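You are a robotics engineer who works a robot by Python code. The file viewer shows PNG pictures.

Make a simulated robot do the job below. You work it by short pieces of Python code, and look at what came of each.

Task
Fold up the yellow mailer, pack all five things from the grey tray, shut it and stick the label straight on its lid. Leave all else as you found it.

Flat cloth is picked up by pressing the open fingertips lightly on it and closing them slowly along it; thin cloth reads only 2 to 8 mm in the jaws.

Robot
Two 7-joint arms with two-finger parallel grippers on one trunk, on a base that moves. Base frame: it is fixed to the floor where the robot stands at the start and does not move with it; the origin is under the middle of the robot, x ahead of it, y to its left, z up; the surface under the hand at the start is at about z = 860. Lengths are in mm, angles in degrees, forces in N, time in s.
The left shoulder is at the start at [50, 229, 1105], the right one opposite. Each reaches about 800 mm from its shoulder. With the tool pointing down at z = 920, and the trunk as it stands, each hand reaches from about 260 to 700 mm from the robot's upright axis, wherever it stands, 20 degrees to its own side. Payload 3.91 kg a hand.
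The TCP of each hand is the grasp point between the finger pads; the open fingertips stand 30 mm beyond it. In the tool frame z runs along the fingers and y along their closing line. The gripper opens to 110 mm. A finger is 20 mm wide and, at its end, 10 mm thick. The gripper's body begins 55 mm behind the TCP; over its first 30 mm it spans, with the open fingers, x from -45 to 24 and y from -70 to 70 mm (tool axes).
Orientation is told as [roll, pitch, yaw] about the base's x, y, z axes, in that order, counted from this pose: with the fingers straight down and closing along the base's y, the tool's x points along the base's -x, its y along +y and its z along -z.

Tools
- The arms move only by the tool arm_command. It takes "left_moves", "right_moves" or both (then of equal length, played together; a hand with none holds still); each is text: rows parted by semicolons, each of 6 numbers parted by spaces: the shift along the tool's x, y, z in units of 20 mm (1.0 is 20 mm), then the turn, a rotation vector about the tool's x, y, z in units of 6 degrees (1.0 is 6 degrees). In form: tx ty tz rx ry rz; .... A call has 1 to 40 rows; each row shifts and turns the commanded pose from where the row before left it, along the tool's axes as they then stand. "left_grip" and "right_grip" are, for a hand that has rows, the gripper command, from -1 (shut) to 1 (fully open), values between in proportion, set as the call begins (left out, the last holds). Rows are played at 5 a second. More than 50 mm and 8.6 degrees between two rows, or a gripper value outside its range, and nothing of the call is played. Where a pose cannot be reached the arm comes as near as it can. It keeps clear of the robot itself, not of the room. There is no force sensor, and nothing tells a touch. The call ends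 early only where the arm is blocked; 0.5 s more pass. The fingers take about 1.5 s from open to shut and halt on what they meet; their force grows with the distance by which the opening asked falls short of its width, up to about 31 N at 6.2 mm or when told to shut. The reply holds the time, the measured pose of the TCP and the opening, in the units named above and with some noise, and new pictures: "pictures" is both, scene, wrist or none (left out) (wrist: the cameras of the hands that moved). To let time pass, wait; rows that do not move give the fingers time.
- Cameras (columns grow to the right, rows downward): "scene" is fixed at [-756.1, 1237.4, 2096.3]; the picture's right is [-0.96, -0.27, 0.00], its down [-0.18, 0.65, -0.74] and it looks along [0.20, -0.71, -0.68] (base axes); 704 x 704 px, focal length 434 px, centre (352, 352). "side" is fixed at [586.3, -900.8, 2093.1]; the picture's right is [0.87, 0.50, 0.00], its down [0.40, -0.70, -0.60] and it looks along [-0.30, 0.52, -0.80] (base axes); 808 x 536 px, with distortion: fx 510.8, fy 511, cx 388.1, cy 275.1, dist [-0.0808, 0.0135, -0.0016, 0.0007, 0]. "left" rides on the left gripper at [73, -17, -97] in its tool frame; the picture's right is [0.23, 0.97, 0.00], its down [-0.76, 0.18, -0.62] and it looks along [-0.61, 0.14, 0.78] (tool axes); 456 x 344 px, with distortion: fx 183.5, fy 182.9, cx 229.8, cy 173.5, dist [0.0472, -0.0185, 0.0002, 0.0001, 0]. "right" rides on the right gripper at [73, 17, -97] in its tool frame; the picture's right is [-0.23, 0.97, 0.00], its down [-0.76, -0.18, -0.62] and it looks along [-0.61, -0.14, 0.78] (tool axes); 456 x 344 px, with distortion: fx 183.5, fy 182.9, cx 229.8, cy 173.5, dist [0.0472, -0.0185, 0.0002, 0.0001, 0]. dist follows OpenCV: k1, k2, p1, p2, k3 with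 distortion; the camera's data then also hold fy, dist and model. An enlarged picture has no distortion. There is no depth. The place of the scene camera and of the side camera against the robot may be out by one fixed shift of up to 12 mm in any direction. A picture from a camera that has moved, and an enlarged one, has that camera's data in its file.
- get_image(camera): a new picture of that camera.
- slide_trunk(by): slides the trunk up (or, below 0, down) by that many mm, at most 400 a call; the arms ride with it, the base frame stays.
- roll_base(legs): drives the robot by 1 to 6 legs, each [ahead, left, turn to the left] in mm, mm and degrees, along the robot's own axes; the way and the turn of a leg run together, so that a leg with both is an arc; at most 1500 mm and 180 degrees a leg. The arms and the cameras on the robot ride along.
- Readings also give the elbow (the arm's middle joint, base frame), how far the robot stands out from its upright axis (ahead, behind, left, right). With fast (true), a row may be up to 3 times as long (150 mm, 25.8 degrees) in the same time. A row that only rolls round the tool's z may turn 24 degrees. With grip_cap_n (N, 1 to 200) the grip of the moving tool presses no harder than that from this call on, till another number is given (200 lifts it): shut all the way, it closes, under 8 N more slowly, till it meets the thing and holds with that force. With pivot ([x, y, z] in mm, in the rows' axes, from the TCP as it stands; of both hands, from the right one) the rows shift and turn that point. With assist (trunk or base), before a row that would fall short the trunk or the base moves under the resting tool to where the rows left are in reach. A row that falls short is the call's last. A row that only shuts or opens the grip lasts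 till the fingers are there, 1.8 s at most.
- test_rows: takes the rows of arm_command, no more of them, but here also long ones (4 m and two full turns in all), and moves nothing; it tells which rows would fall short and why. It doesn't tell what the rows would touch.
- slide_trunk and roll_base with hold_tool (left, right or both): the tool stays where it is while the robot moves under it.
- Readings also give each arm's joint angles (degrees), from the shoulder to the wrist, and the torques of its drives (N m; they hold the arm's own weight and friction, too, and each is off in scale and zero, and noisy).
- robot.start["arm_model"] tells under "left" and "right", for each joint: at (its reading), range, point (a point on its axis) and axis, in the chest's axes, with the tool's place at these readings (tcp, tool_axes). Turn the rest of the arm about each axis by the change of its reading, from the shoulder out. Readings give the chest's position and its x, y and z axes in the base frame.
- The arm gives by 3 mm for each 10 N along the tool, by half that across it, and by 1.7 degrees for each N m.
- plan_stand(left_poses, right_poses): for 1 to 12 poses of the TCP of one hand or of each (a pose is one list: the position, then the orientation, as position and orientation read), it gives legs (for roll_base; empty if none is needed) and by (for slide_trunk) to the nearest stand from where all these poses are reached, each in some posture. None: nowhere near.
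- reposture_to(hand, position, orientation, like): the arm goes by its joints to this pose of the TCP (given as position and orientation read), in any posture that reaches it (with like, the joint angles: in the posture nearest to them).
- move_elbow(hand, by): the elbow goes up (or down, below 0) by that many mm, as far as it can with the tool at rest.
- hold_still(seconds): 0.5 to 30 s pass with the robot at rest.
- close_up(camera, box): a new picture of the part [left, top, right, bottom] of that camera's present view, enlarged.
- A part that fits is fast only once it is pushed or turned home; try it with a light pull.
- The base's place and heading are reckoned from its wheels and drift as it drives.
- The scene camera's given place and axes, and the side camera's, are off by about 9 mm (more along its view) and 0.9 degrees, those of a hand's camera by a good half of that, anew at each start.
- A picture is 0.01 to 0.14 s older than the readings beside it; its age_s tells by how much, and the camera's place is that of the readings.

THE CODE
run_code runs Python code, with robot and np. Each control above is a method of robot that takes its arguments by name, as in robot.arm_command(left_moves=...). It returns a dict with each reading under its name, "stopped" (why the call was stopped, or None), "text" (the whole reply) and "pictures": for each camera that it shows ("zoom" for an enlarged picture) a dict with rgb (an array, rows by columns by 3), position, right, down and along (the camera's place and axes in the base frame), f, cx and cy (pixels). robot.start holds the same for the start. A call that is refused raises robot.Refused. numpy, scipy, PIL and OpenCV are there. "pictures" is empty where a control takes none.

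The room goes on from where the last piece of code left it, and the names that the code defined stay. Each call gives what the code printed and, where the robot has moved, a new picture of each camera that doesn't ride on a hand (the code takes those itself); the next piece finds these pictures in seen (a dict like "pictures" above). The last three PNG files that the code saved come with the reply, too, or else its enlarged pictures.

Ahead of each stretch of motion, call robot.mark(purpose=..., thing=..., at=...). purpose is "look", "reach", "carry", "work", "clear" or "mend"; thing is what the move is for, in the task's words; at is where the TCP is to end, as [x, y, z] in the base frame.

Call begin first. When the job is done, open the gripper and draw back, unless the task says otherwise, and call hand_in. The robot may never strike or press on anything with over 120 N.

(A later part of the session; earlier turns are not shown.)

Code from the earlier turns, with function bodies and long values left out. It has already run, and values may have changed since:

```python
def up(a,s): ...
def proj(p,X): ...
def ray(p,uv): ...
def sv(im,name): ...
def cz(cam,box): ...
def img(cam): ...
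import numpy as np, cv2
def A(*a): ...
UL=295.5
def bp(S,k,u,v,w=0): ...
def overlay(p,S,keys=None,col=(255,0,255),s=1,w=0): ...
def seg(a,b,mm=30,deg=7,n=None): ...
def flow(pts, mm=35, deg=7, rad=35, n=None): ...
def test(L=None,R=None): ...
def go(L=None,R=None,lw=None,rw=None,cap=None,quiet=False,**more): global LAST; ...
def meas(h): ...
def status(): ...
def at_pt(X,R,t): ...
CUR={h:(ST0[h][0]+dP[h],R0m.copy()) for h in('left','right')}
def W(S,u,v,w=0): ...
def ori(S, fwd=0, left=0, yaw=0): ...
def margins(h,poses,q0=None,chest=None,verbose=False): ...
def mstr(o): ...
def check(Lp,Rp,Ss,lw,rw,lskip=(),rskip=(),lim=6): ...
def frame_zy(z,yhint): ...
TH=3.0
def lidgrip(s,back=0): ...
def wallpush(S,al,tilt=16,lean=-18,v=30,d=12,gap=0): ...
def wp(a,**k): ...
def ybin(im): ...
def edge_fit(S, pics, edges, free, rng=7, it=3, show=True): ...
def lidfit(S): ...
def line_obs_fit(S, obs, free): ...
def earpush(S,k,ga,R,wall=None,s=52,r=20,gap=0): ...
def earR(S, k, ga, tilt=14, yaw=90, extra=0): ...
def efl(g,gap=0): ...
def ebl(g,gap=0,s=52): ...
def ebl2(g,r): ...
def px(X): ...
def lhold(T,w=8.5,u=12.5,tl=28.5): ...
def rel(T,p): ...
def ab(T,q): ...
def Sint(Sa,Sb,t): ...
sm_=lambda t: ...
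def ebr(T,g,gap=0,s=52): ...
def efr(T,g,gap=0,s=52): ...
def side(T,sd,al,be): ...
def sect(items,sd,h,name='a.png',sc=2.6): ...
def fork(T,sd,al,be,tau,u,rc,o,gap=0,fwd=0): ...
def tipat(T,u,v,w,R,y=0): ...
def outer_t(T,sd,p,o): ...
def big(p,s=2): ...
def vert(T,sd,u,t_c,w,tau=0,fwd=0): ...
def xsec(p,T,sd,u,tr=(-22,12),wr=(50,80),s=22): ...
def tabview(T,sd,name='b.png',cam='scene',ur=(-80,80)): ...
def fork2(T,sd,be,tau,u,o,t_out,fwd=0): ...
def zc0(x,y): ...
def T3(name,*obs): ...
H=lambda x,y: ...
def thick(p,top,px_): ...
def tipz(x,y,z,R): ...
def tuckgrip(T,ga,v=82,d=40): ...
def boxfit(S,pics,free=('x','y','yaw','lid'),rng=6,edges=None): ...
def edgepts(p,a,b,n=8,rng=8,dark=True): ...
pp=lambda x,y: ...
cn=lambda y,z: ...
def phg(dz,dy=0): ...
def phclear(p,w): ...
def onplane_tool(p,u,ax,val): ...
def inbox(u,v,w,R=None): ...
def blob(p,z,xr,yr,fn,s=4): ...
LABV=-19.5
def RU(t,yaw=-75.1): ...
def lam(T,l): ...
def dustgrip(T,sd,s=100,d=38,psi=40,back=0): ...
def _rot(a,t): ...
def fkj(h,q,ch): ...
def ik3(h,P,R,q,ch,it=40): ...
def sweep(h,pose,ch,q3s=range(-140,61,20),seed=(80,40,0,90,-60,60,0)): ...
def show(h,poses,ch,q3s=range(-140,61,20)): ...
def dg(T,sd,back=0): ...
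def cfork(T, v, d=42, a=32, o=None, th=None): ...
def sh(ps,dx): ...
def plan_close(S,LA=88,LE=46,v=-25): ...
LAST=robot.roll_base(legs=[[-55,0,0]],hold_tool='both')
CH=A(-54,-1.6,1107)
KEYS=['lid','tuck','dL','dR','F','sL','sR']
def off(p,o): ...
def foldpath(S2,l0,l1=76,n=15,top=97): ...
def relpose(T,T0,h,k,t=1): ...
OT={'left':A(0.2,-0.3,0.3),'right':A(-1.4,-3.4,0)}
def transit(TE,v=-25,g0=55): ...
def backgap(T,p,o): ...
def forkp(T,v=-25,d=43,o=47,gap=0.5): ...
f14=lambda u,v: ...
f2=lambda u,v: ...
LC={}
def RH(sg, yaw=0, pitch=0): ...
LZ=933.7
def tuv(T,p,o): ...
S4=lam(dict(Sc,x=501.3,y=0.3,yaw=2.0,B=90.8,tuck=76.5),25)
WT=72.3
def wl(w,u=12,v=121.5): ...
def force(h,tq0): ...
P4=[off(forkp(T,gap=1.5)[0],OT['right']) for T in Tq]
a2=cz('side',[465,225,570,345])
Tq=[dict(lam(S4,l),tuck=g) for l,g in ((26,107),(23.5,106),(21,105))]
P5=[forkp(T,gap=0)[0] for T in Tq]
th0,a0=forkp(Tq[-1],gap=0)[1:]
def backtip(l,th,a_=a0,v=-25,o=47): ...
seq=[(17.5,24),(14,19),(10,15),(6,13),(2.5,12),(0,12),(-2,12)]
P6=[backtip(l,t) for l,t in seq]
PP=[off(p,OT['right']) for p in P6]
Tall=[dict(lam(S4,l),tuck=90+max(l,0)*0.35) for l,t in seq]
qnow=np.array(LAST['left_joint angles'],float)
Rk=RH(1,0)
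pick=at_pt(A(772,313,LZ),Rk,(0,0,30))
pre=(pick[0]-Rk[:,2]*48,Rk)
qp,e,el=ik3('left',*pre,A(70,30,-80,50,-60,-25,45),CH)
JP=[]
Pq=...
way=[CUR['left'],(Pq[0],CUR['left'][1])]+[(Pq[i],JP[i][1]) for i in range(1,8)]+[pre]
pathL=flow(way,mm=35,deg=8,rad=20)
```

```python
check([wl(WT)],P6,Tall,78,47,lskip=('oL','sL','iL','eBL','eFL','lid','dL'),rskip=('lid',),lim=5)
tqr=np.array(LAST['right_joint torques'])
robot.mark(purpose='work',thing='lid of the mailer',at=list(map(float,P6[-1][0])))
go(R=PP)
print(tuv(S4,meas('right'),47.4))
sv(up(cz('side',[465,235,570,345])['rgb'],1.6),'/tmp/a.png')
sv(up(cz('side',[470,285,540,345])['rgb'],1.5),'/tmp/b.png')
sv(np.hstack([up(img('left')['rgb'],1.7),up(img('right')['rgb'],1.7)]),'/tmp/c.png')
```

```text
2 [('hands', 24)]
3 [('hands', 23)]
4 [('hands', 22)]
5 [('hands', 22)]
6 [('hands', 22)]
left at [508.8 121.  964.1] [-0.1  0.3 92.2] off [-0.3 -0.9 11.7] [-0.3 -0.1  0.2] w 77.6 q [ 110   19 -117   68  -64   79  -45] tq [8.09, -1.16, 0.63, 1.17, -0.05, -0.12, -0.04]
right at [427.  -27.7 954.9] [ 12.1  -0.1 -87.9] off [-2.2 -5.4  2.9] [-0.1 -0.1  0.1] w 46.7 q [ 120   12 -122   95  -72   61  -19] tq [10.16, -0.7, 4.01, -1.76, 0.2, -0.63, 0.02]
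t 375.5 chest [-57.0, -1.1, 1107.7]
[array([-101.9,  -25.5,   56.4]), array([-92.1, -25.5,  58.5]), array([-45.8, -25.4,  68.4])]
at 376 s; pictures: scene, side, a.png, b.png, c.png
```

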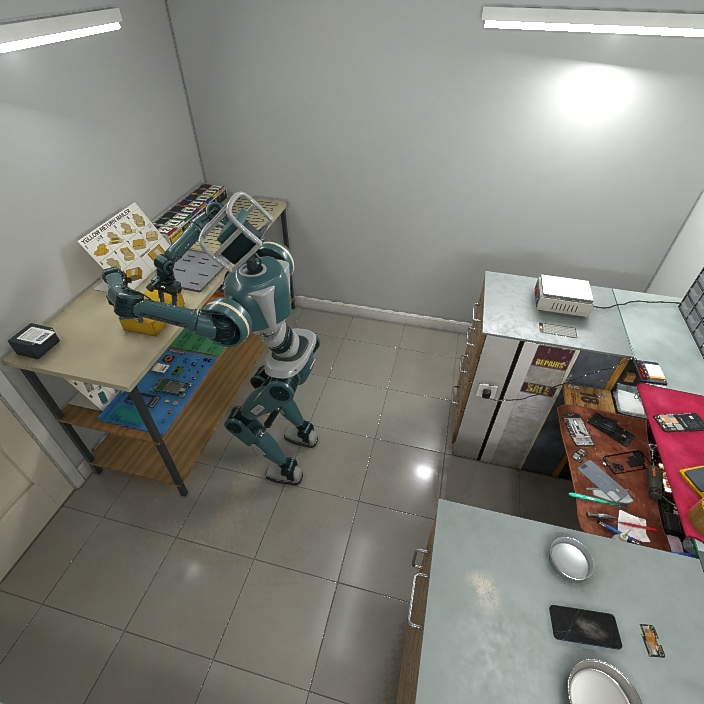

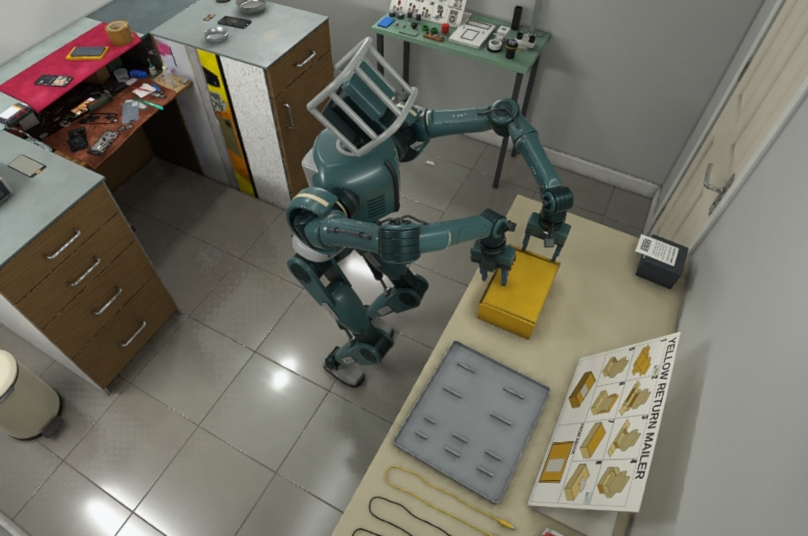

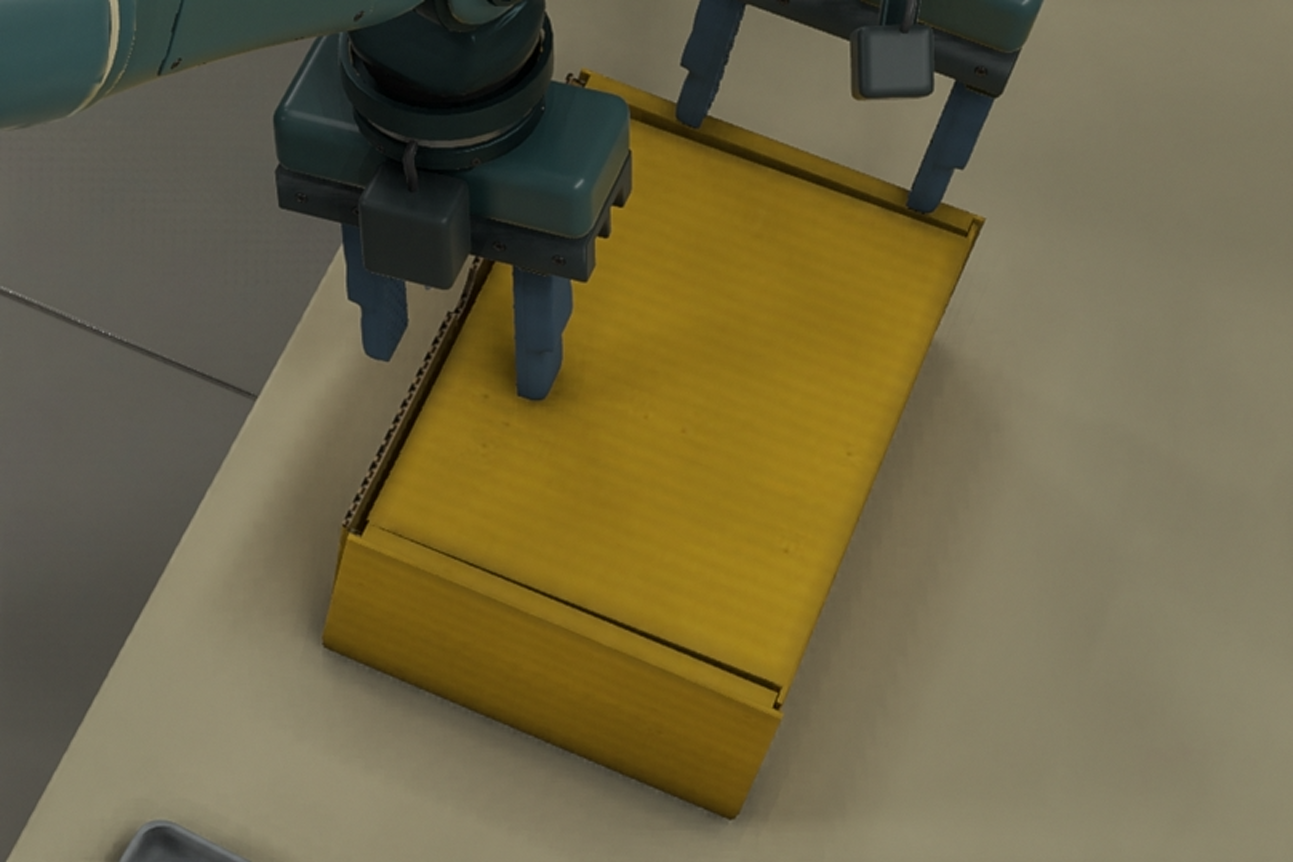

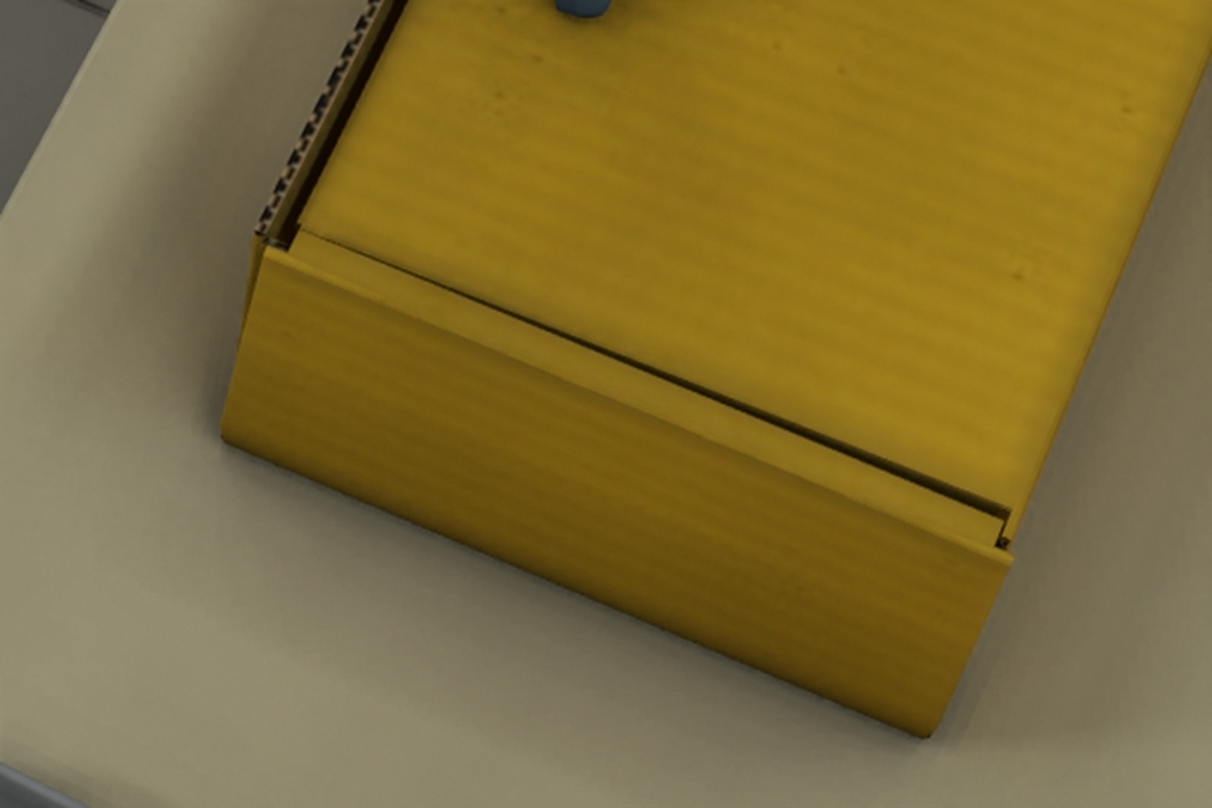

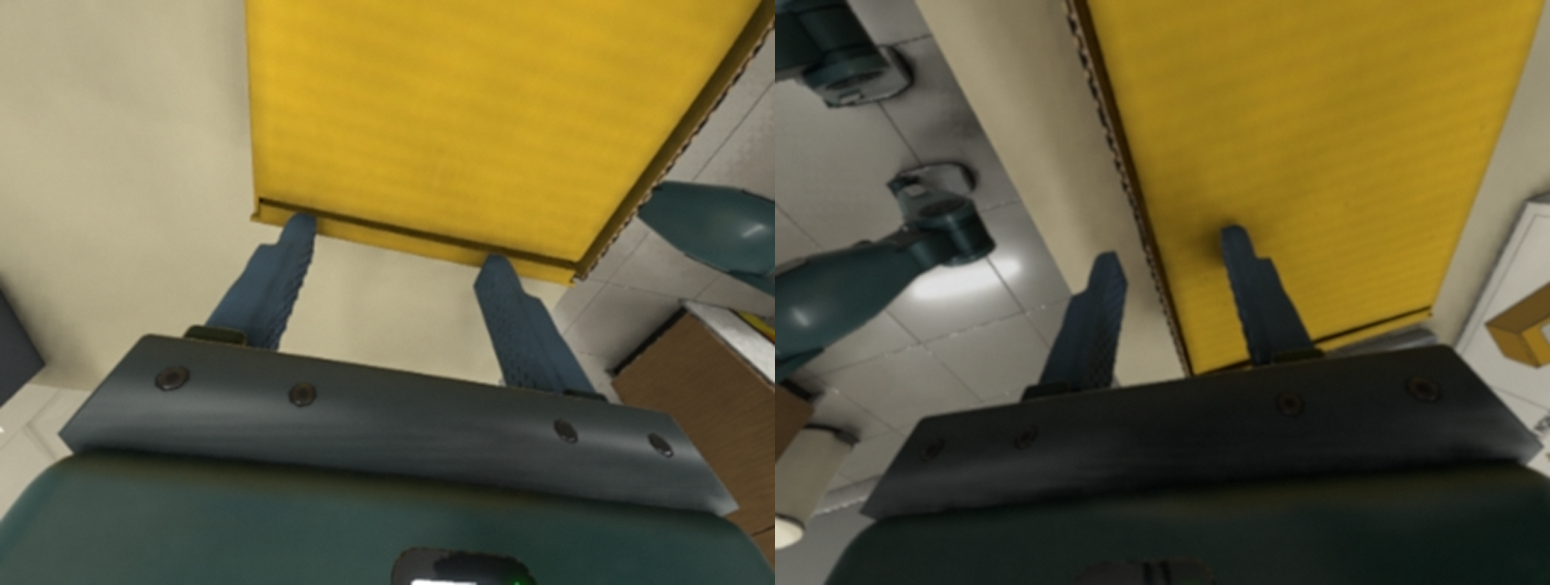

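```python
S5=dict(lam(S4,-1.2),tuck=88,dL=89,dR=89,x=502,F=86.5)
check(pathL,None,S5,78,47,rskip=('lid',),lim=8)
robot.mark(purpose='reach',thing='label',at=list(map(float,pick[0])))
go(L=pathL,lw=78)
print(LAST['left_elbow'])
pl_=img('left'); im=up(pl_['rgb'],2.5).copy()
for k,c_ in LC.items():
    q=proj(pl_,c_)*2.5; cv2.circle(im,(int(q[0]),int(q[1])),3,(0,255,0),-1)
sv(im,'/tmp/c.png')
ds2=cz('side',[590,205,700,292]); dc2=cz('scene',[2,305,92,375]); sv(up(ds2['rgb'],1.4),'/tmp/a.png'); sv(up(dc2['rgb'],1.4),'/tmp/b.png')
```

```text
0 [('hands', 19)]
left at [694.5 311.9 933.7] [ 89.9   0.  -90.1] off [ 0.5 -1.1 -0. ] [ 0.   0.1 -0.1] w 77.9 q [ 46  28 -33  62 -26 -13 -23] tq [18.04, 4.22, 2.79, 6.9, -0.27, 0.42, -0.05]
right at [427.2 -27.4 954.8] [ 12.1  -0.2 -87.9] off [-2.  -5.1  2.8] [-0.2 -0.1  0.1] w 46.3 q [ 121   12 -122   95  -72   62  -19] tq [10.08, -0.2, 4.18, -2.57, 0.04, -0.69, -0.04]
t 381.5 chest [-55.2, -1.4, 1104.0]
[206.2, 360.4, 921.3]
at 382 s; pictures: scene, side, c.png, a.png, b.png
```

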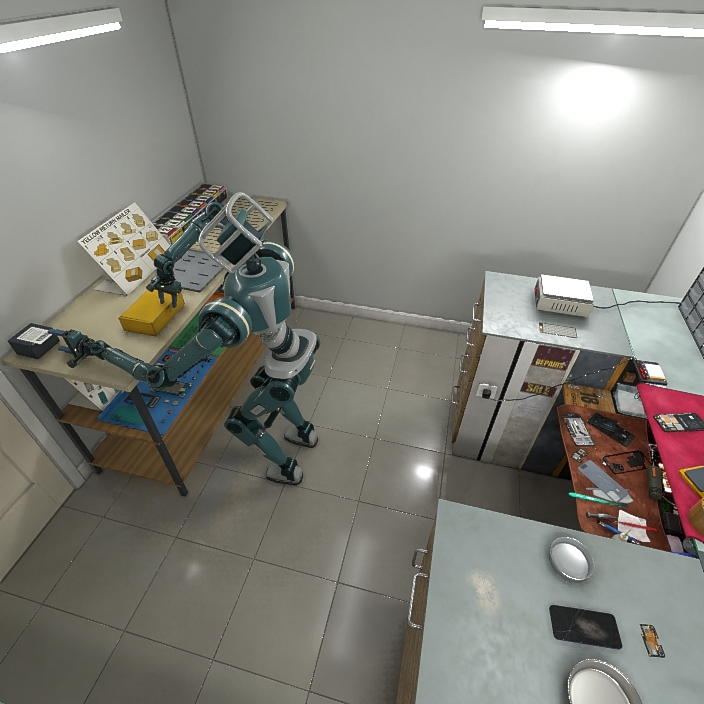

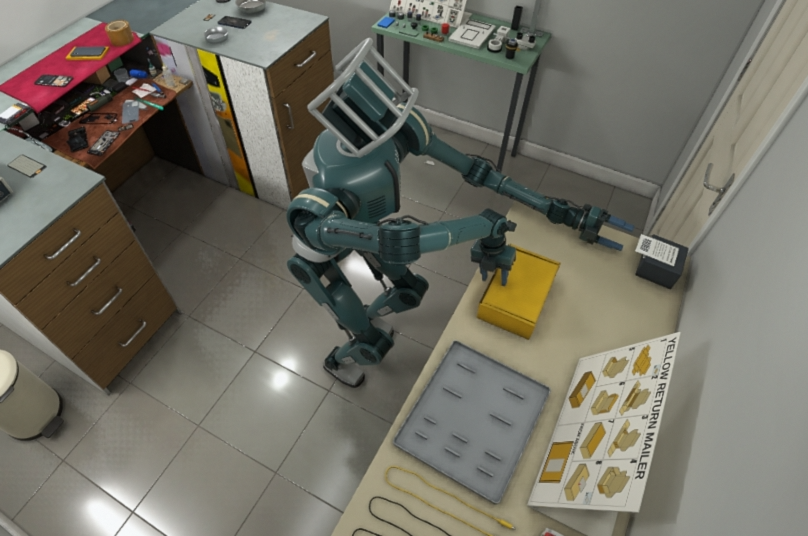

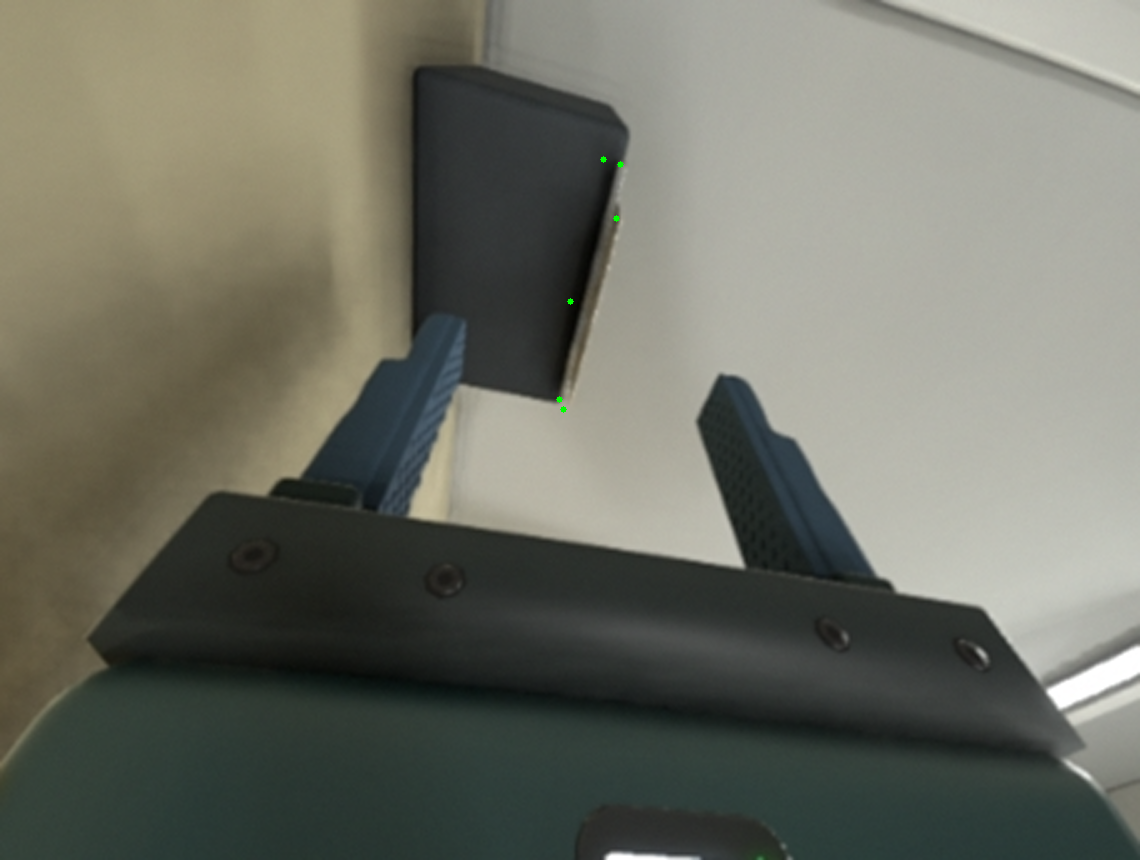

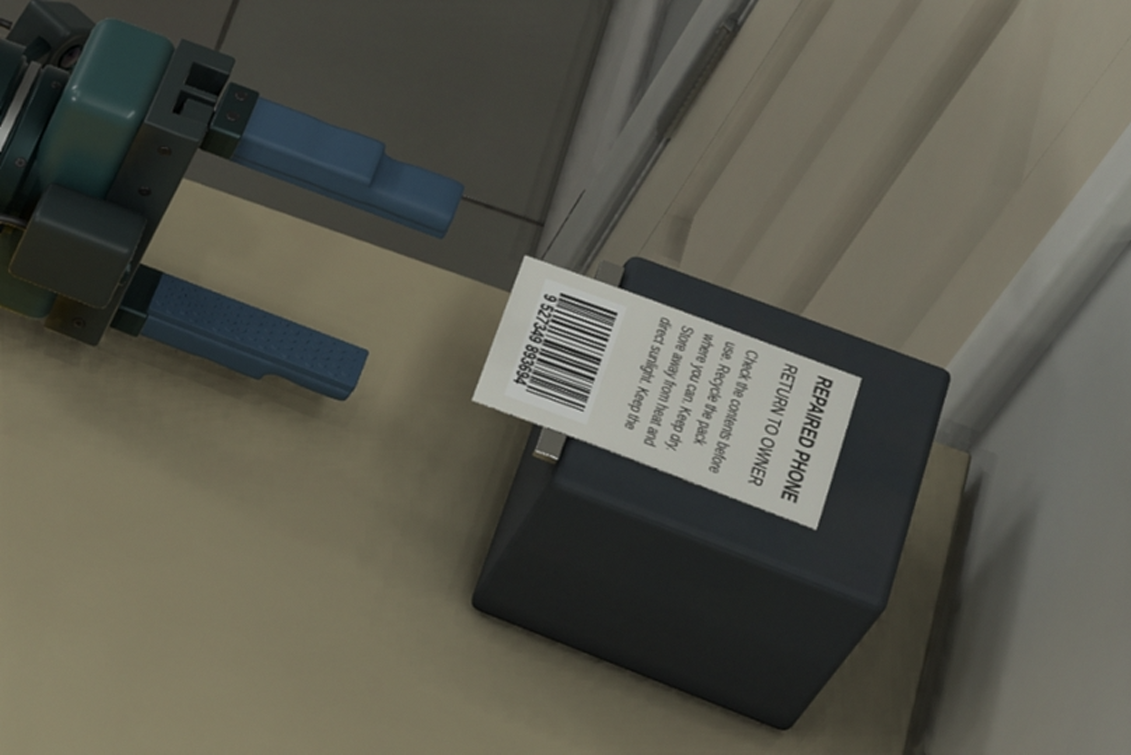

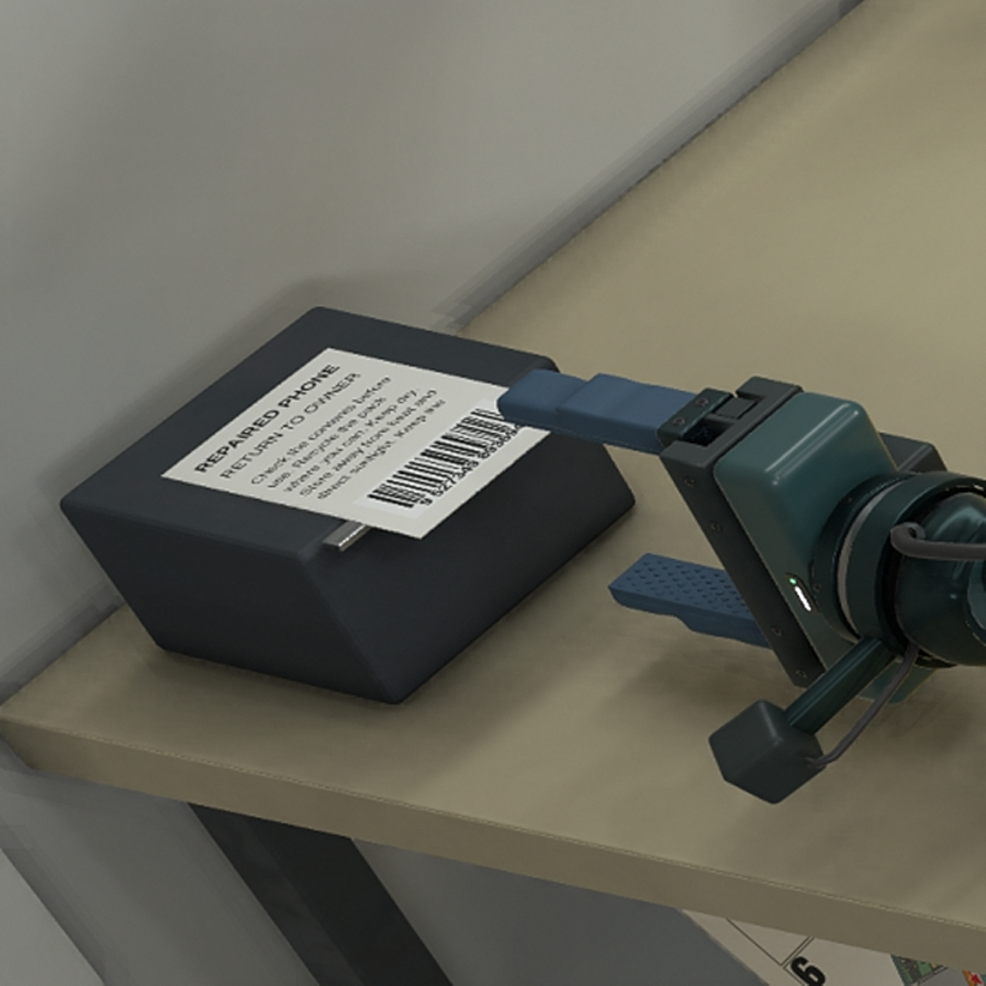

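```python
X1=T3('tip left',(ds2,f14(368,351)),(dc2,f14(610,586))); X2=T3('tip right',(ds2,f14(352,388)),(dc2,f14(648,553)))
P,R=meas('left'); true=P+R@A(0,0,30)+A(0,0,-LAST['left_width']/2); print('mid',((X1+X2)/2).round(1),'reading',true.round(1))
zl=cz('left',[205,40,275,180]); sv(up(zl['rgb'],3),'/tmp/c.png'); print(zl['rgb'].shape)
a=cz('side',[465,235,570,345]); b=cz('scene',[110,280,195,345]); sv(up(a['rgb'],1.6),'/tmp/a.png'); sv(up(b['rgb'],1.6),'/tmp/b.png')
```

```text
tip left [722.9 321.7 893.1] [0.1 0.1]
tip right [722.8 302.6 892.7] [0.4 0.4]
mid [722.8 312.1 892.9] reading [724.5 311.8 894.7]
(347, 456, 3)
at 382 s; pictures: c.png, a.png, b.png
```

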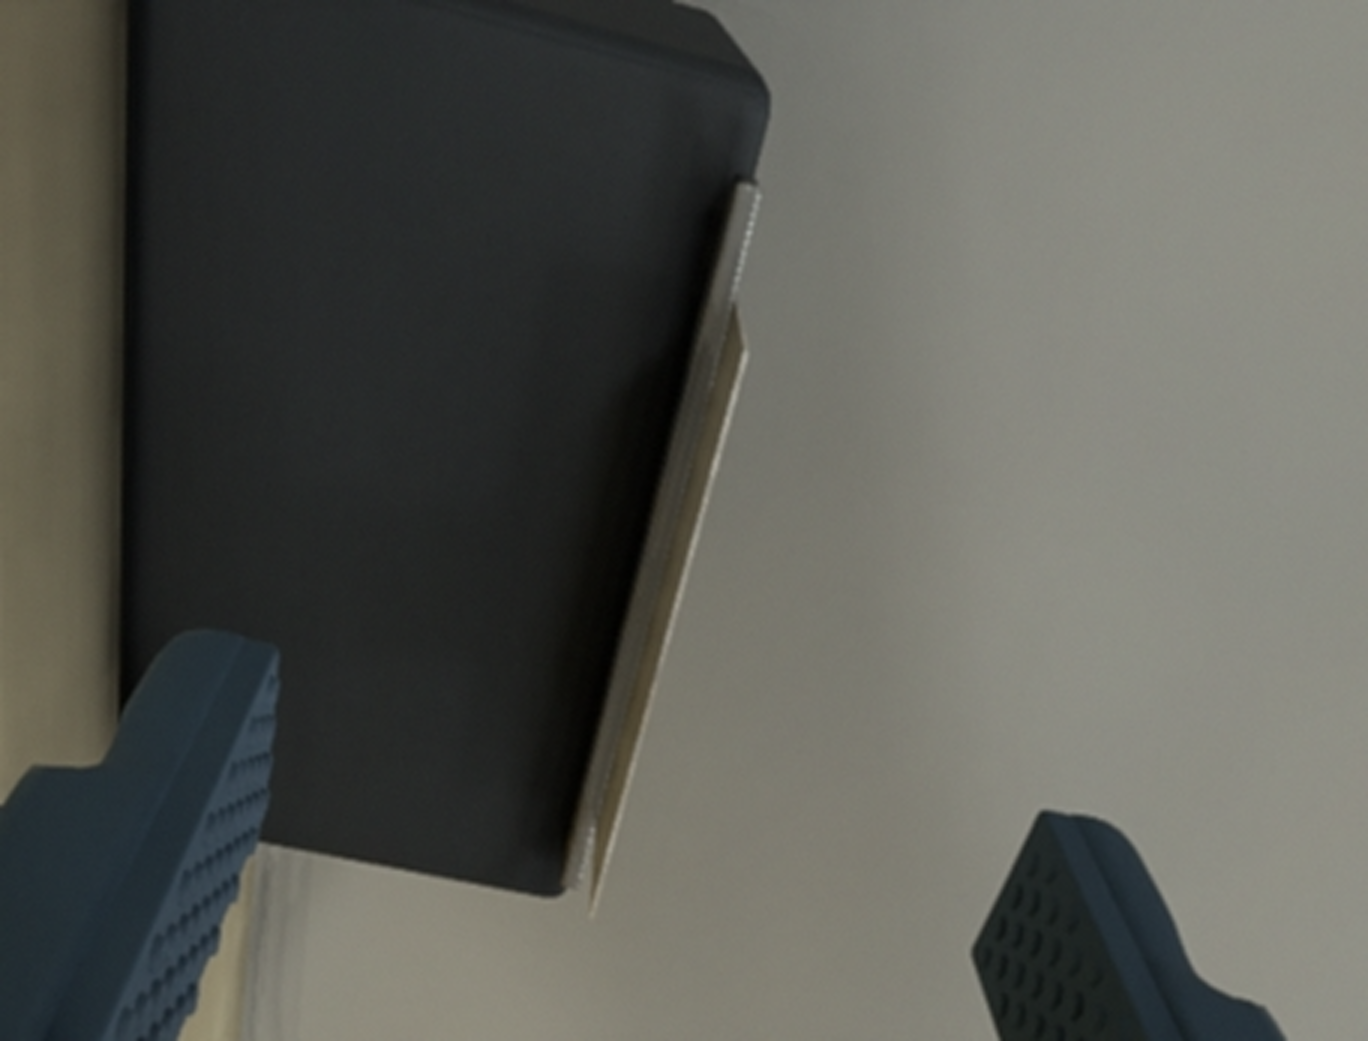

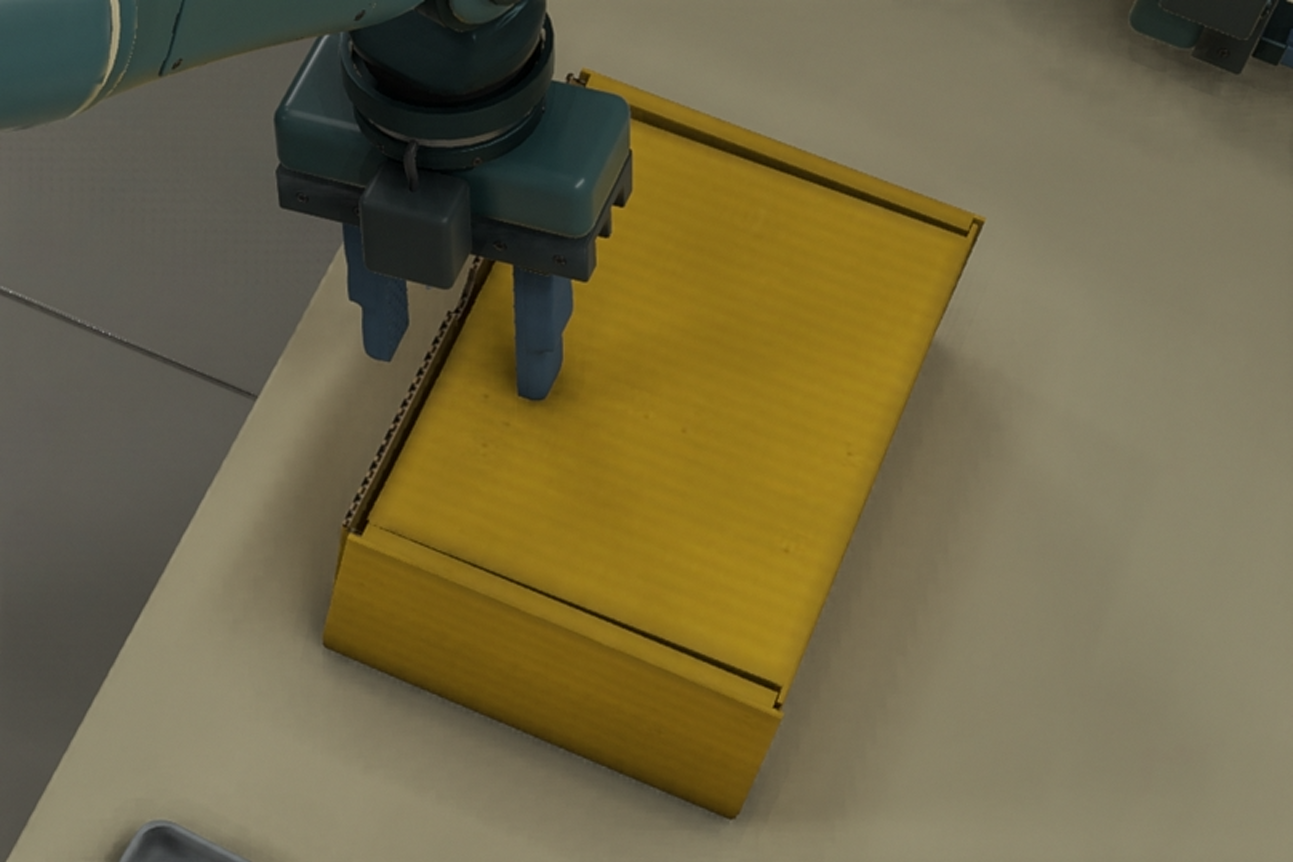

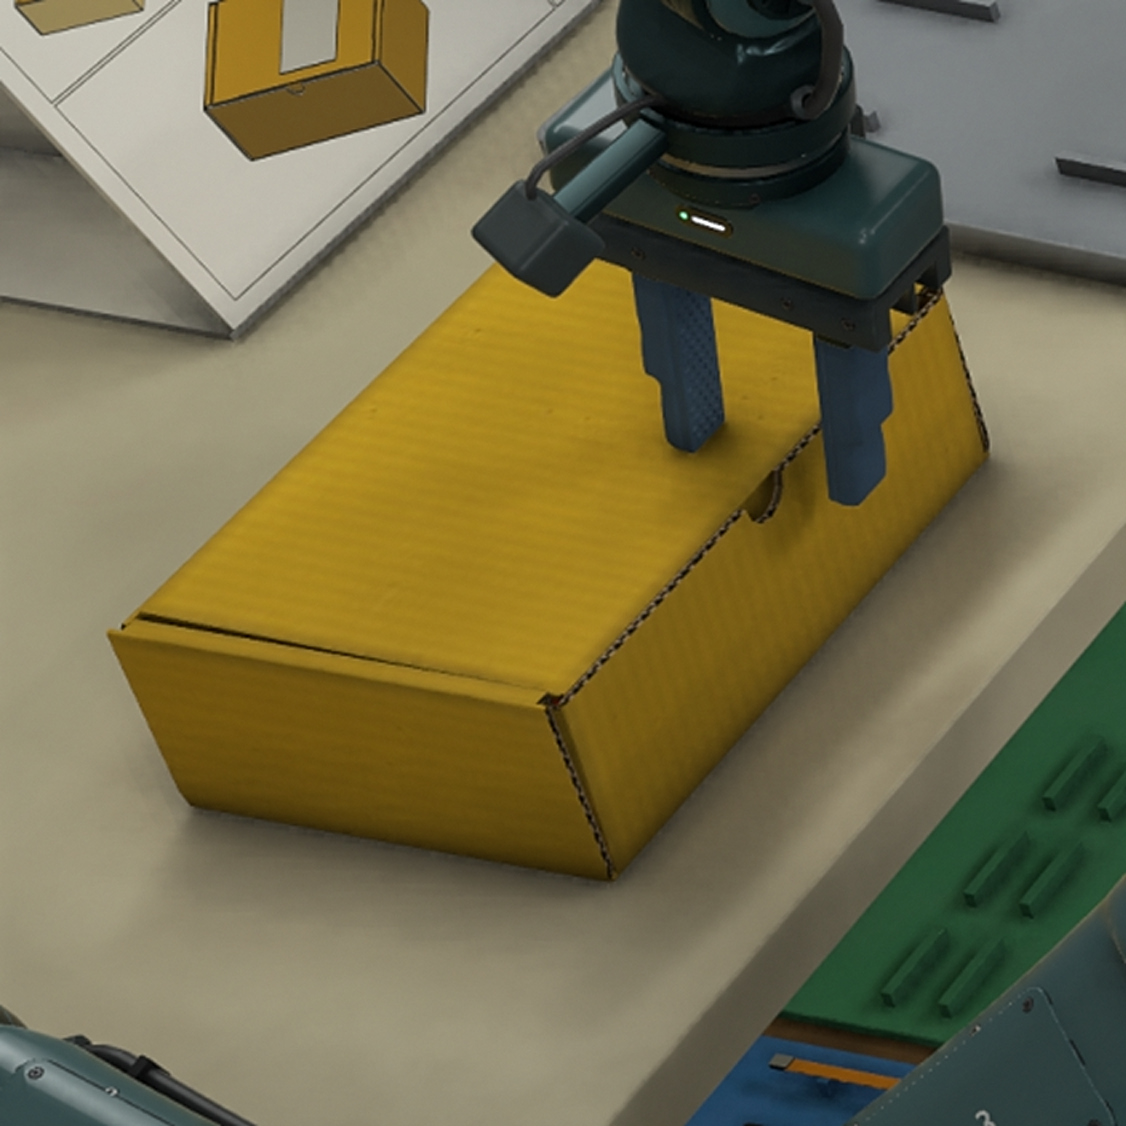

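```python
f3=lambda u,v:(u/3,v/3)
T3('near left',(zl,f3(746,349)),(ds2,f14(525,256))); T3('near right',(zl,f3(593,915)),(ds2,f14(472,400)))
for uv in (f3(746,349),f3(593,915)):
    d=ray(zl,uv); o=zl['position']; print((o+d*(756.8-o[0])/d[0]).round(1))
d=ray(zl,f3(1043,813)); o=zl['position']; print('upper tip corner',(o+d*(724.3-o[0])/d[0]).round(1),'expect z',933.7+39)
d=ray(zl,f3(279,660)); print('lower tip corner',(o+d*(724.3-o[0])/d[0]).round(1),'expect z',933.7-39)
E5=[('oR',3,0),('oL',3,0),('oR',2,3),('oR',0,1),('oL',0,1),('oL',2,3),('oL',1,2),('oR',1,2),('B',0,1),('F',0,1),('lid',0,1),('F',2,3)]
Sx=edge_fit(S5,[a,b],E5,('x','y','yaw','F','B'),rng=6)
sv(overlay(a,Sx,['lid','F','oR','oL','sL','sR'],s=1.6,w=-3),'/tmp/a.png'); sv(overlay(b,Sx,['lid','F','oR','oL','sL','sR'],s=1.6,w=-3),'/tmp/b.png')
Rk=RH(1,0); pick=at_pt(A(773,313,935),Rk,(0,0,30))
place=at_pt(W(Sx,-38,LABV,82),RH(1,Sx['yaw'],6),(0,0,30))
way=[pick,(pick[0]+A(-12,0,22),Rk),(pick[0]+A(-110,-10,50),Rk),(A(500,170,990),Rk),(place[0]+A(0,15,35),place[1]),place,(place[0]-place[1][:,2]*40,place[1])]
pth=flow(way,mm=40,deg=7,rad=30)
o=margins('left',pth[::2]+[pth[-1]],chest=CH); print(mstr(o)); print(fkj('left',o[1],CH)[3].round()); test(L=[pick]+pth)
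```

```text
near left [755.1 350.7 934.8] [0.3 0.3]
near right [755.  275.6 935.1] [0.7 0.7]
[756.8 350.5 935.3]
[756.8 274.9 935.8]
upper tip corner [724.3 321.4 973.9] expect z 972.7
lower tip corner [724.3 320.3 894.8] expect z 894.7
{'x': 502.1, 'y': 1.9, 'yaw': 1.9, 'F': 86.7, 'B': 89.9} n 71 rms 1.21
0/j2:49 0/j4:60 0/j4:43 0/j4:30 0/j4:23 0/j4:23 0/j4:28 0/j2:27 0/j2:27 | [ 27.   4. -65. 116. -49. -85. -31.]
[[  -4.  163. 1107.]
 [  -4.  227. 1107.]
 [  38.  234. 1024.]
 [ 145.  233.  834.]
 [ 172.  145.  868.]
 [ 206.  -28.  971.]
 [ 261.  -26.  966.]]
every row is in reach
at 382 s; pictures: scene, side, a.png, b.png
```

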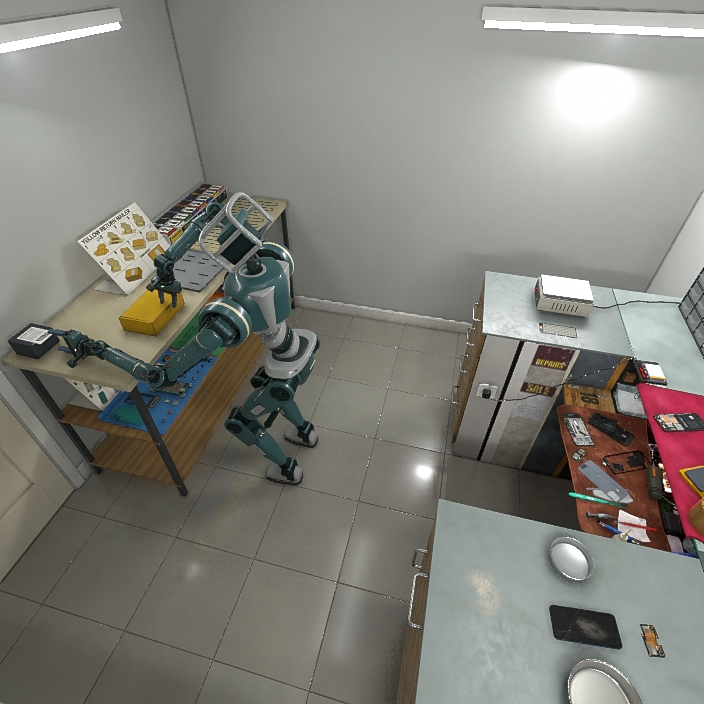

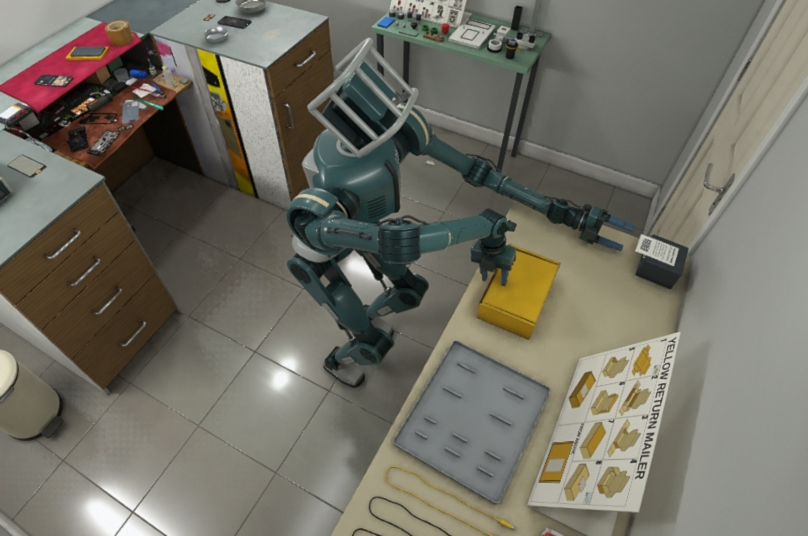

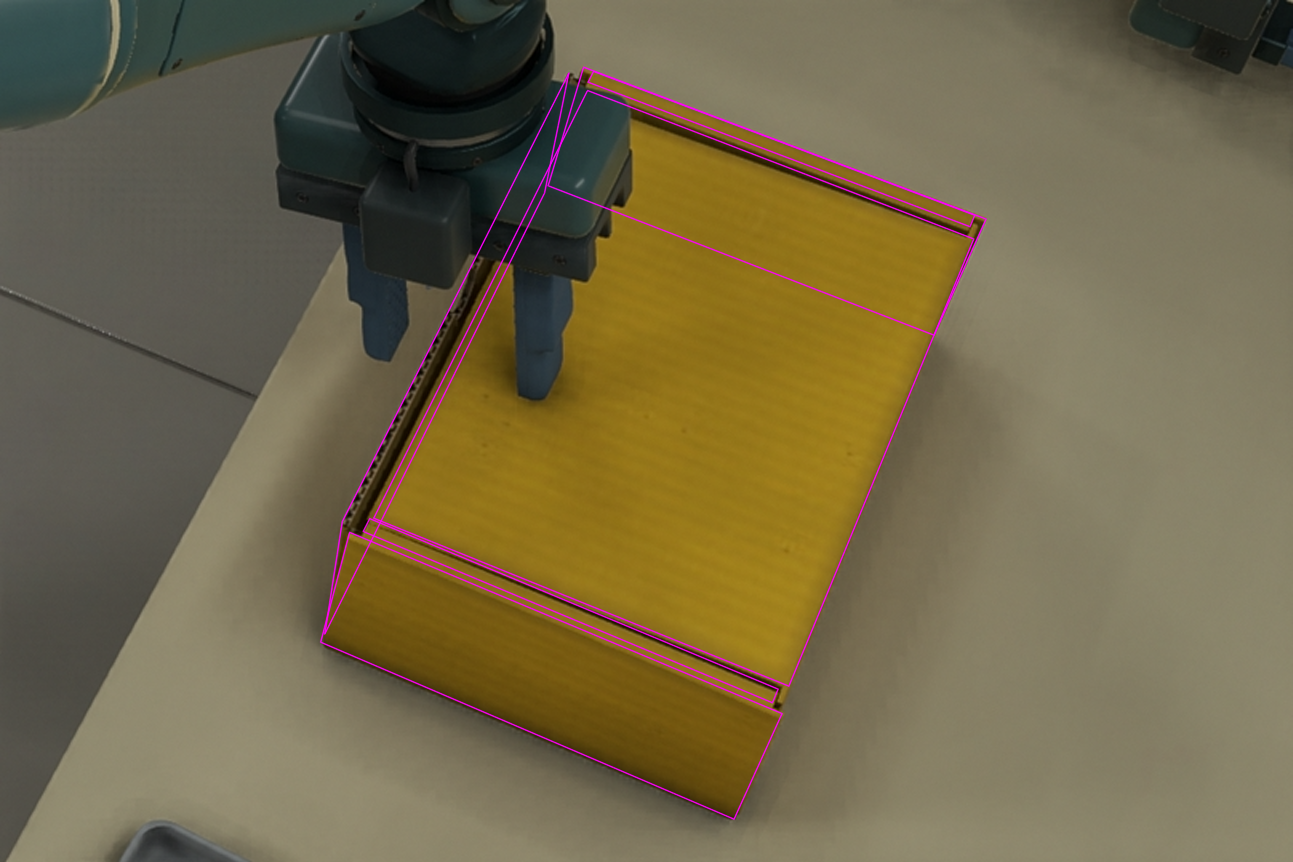

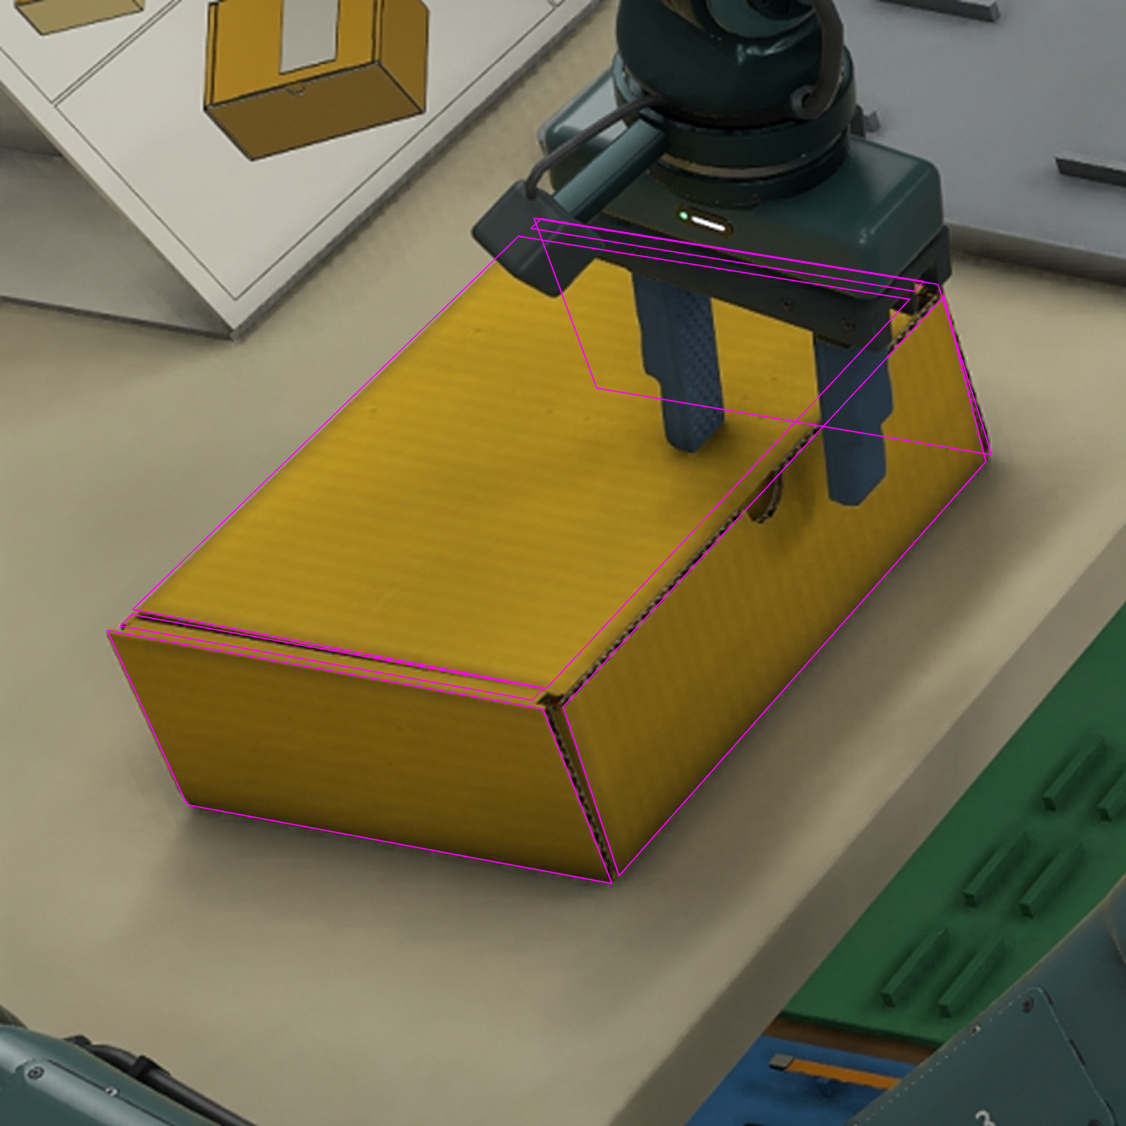

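```python
S6=dict(Sx,y=1.0,x=502.5)
OFL=A(0.3,-1.0,0)
pick=off(at_pt(A(772.5,312.8,935.1),Rk,(0,0,30)),OFL)
Rw=ori(S6,10,0,-90); waitR=at_pt(W(S6,-45,-150,125),Rw,(0,0,30))
pathR=flow([CUR['right'],(CUR['right'][0]+A(0,0,40),CUR['right'][1]),waitR],mm=26,deg=6,rad=25)
pathLp=seg(CUR['left'],pick,n=len(pathR)); print(len(pathR)); check(None,pathR,S6,30,47,lim=6)
robot.mark(purpose='reach',thing='label',at=list(map(float,pick[0])))
go(pathLp,pathR,lw=22)
zl=cz('left',[185,60,285,190]); sv(up(zl['rgb'],2.4),'/tmp/c.png')
a=cz('side',[465,235,570,345]); b=cz('scene',[110,280,195,345]); sv(up(a['rgb'],1.6),'/tmp/a.png'); sv(up(b['rgb'],1.6),'/tmp/b.png')
```

```text
7
left at [743.5 312.3 936. ] [ 90.    0.  -89.8] off [ 1.3 -1.5  0.9] [ 0.  -0.   0.2] w 21.8 q [ 55  16 -22  38 -37  -1 -26] tq [18.66, 2.98, 1.41, 8.73, -0.02, 0.52, 0.03]
right at [ 457.8 -153.3 1015.5] [  9.6  -0.1 -87.6] off [ 0.4 -2.7 -1.1] [-0.1  0.4  0.5] w 46.3 q [ 126   30 -123   94  -67   71  -40] tq [12.42, -1.76, 5.43, -3.43, -0.2, -0.11, 0.09]
t 383.5 chest [-53.6, -1.2, 1105.3]
at 384 s; pictures: scene, side, c.png, a.png, b.png
```

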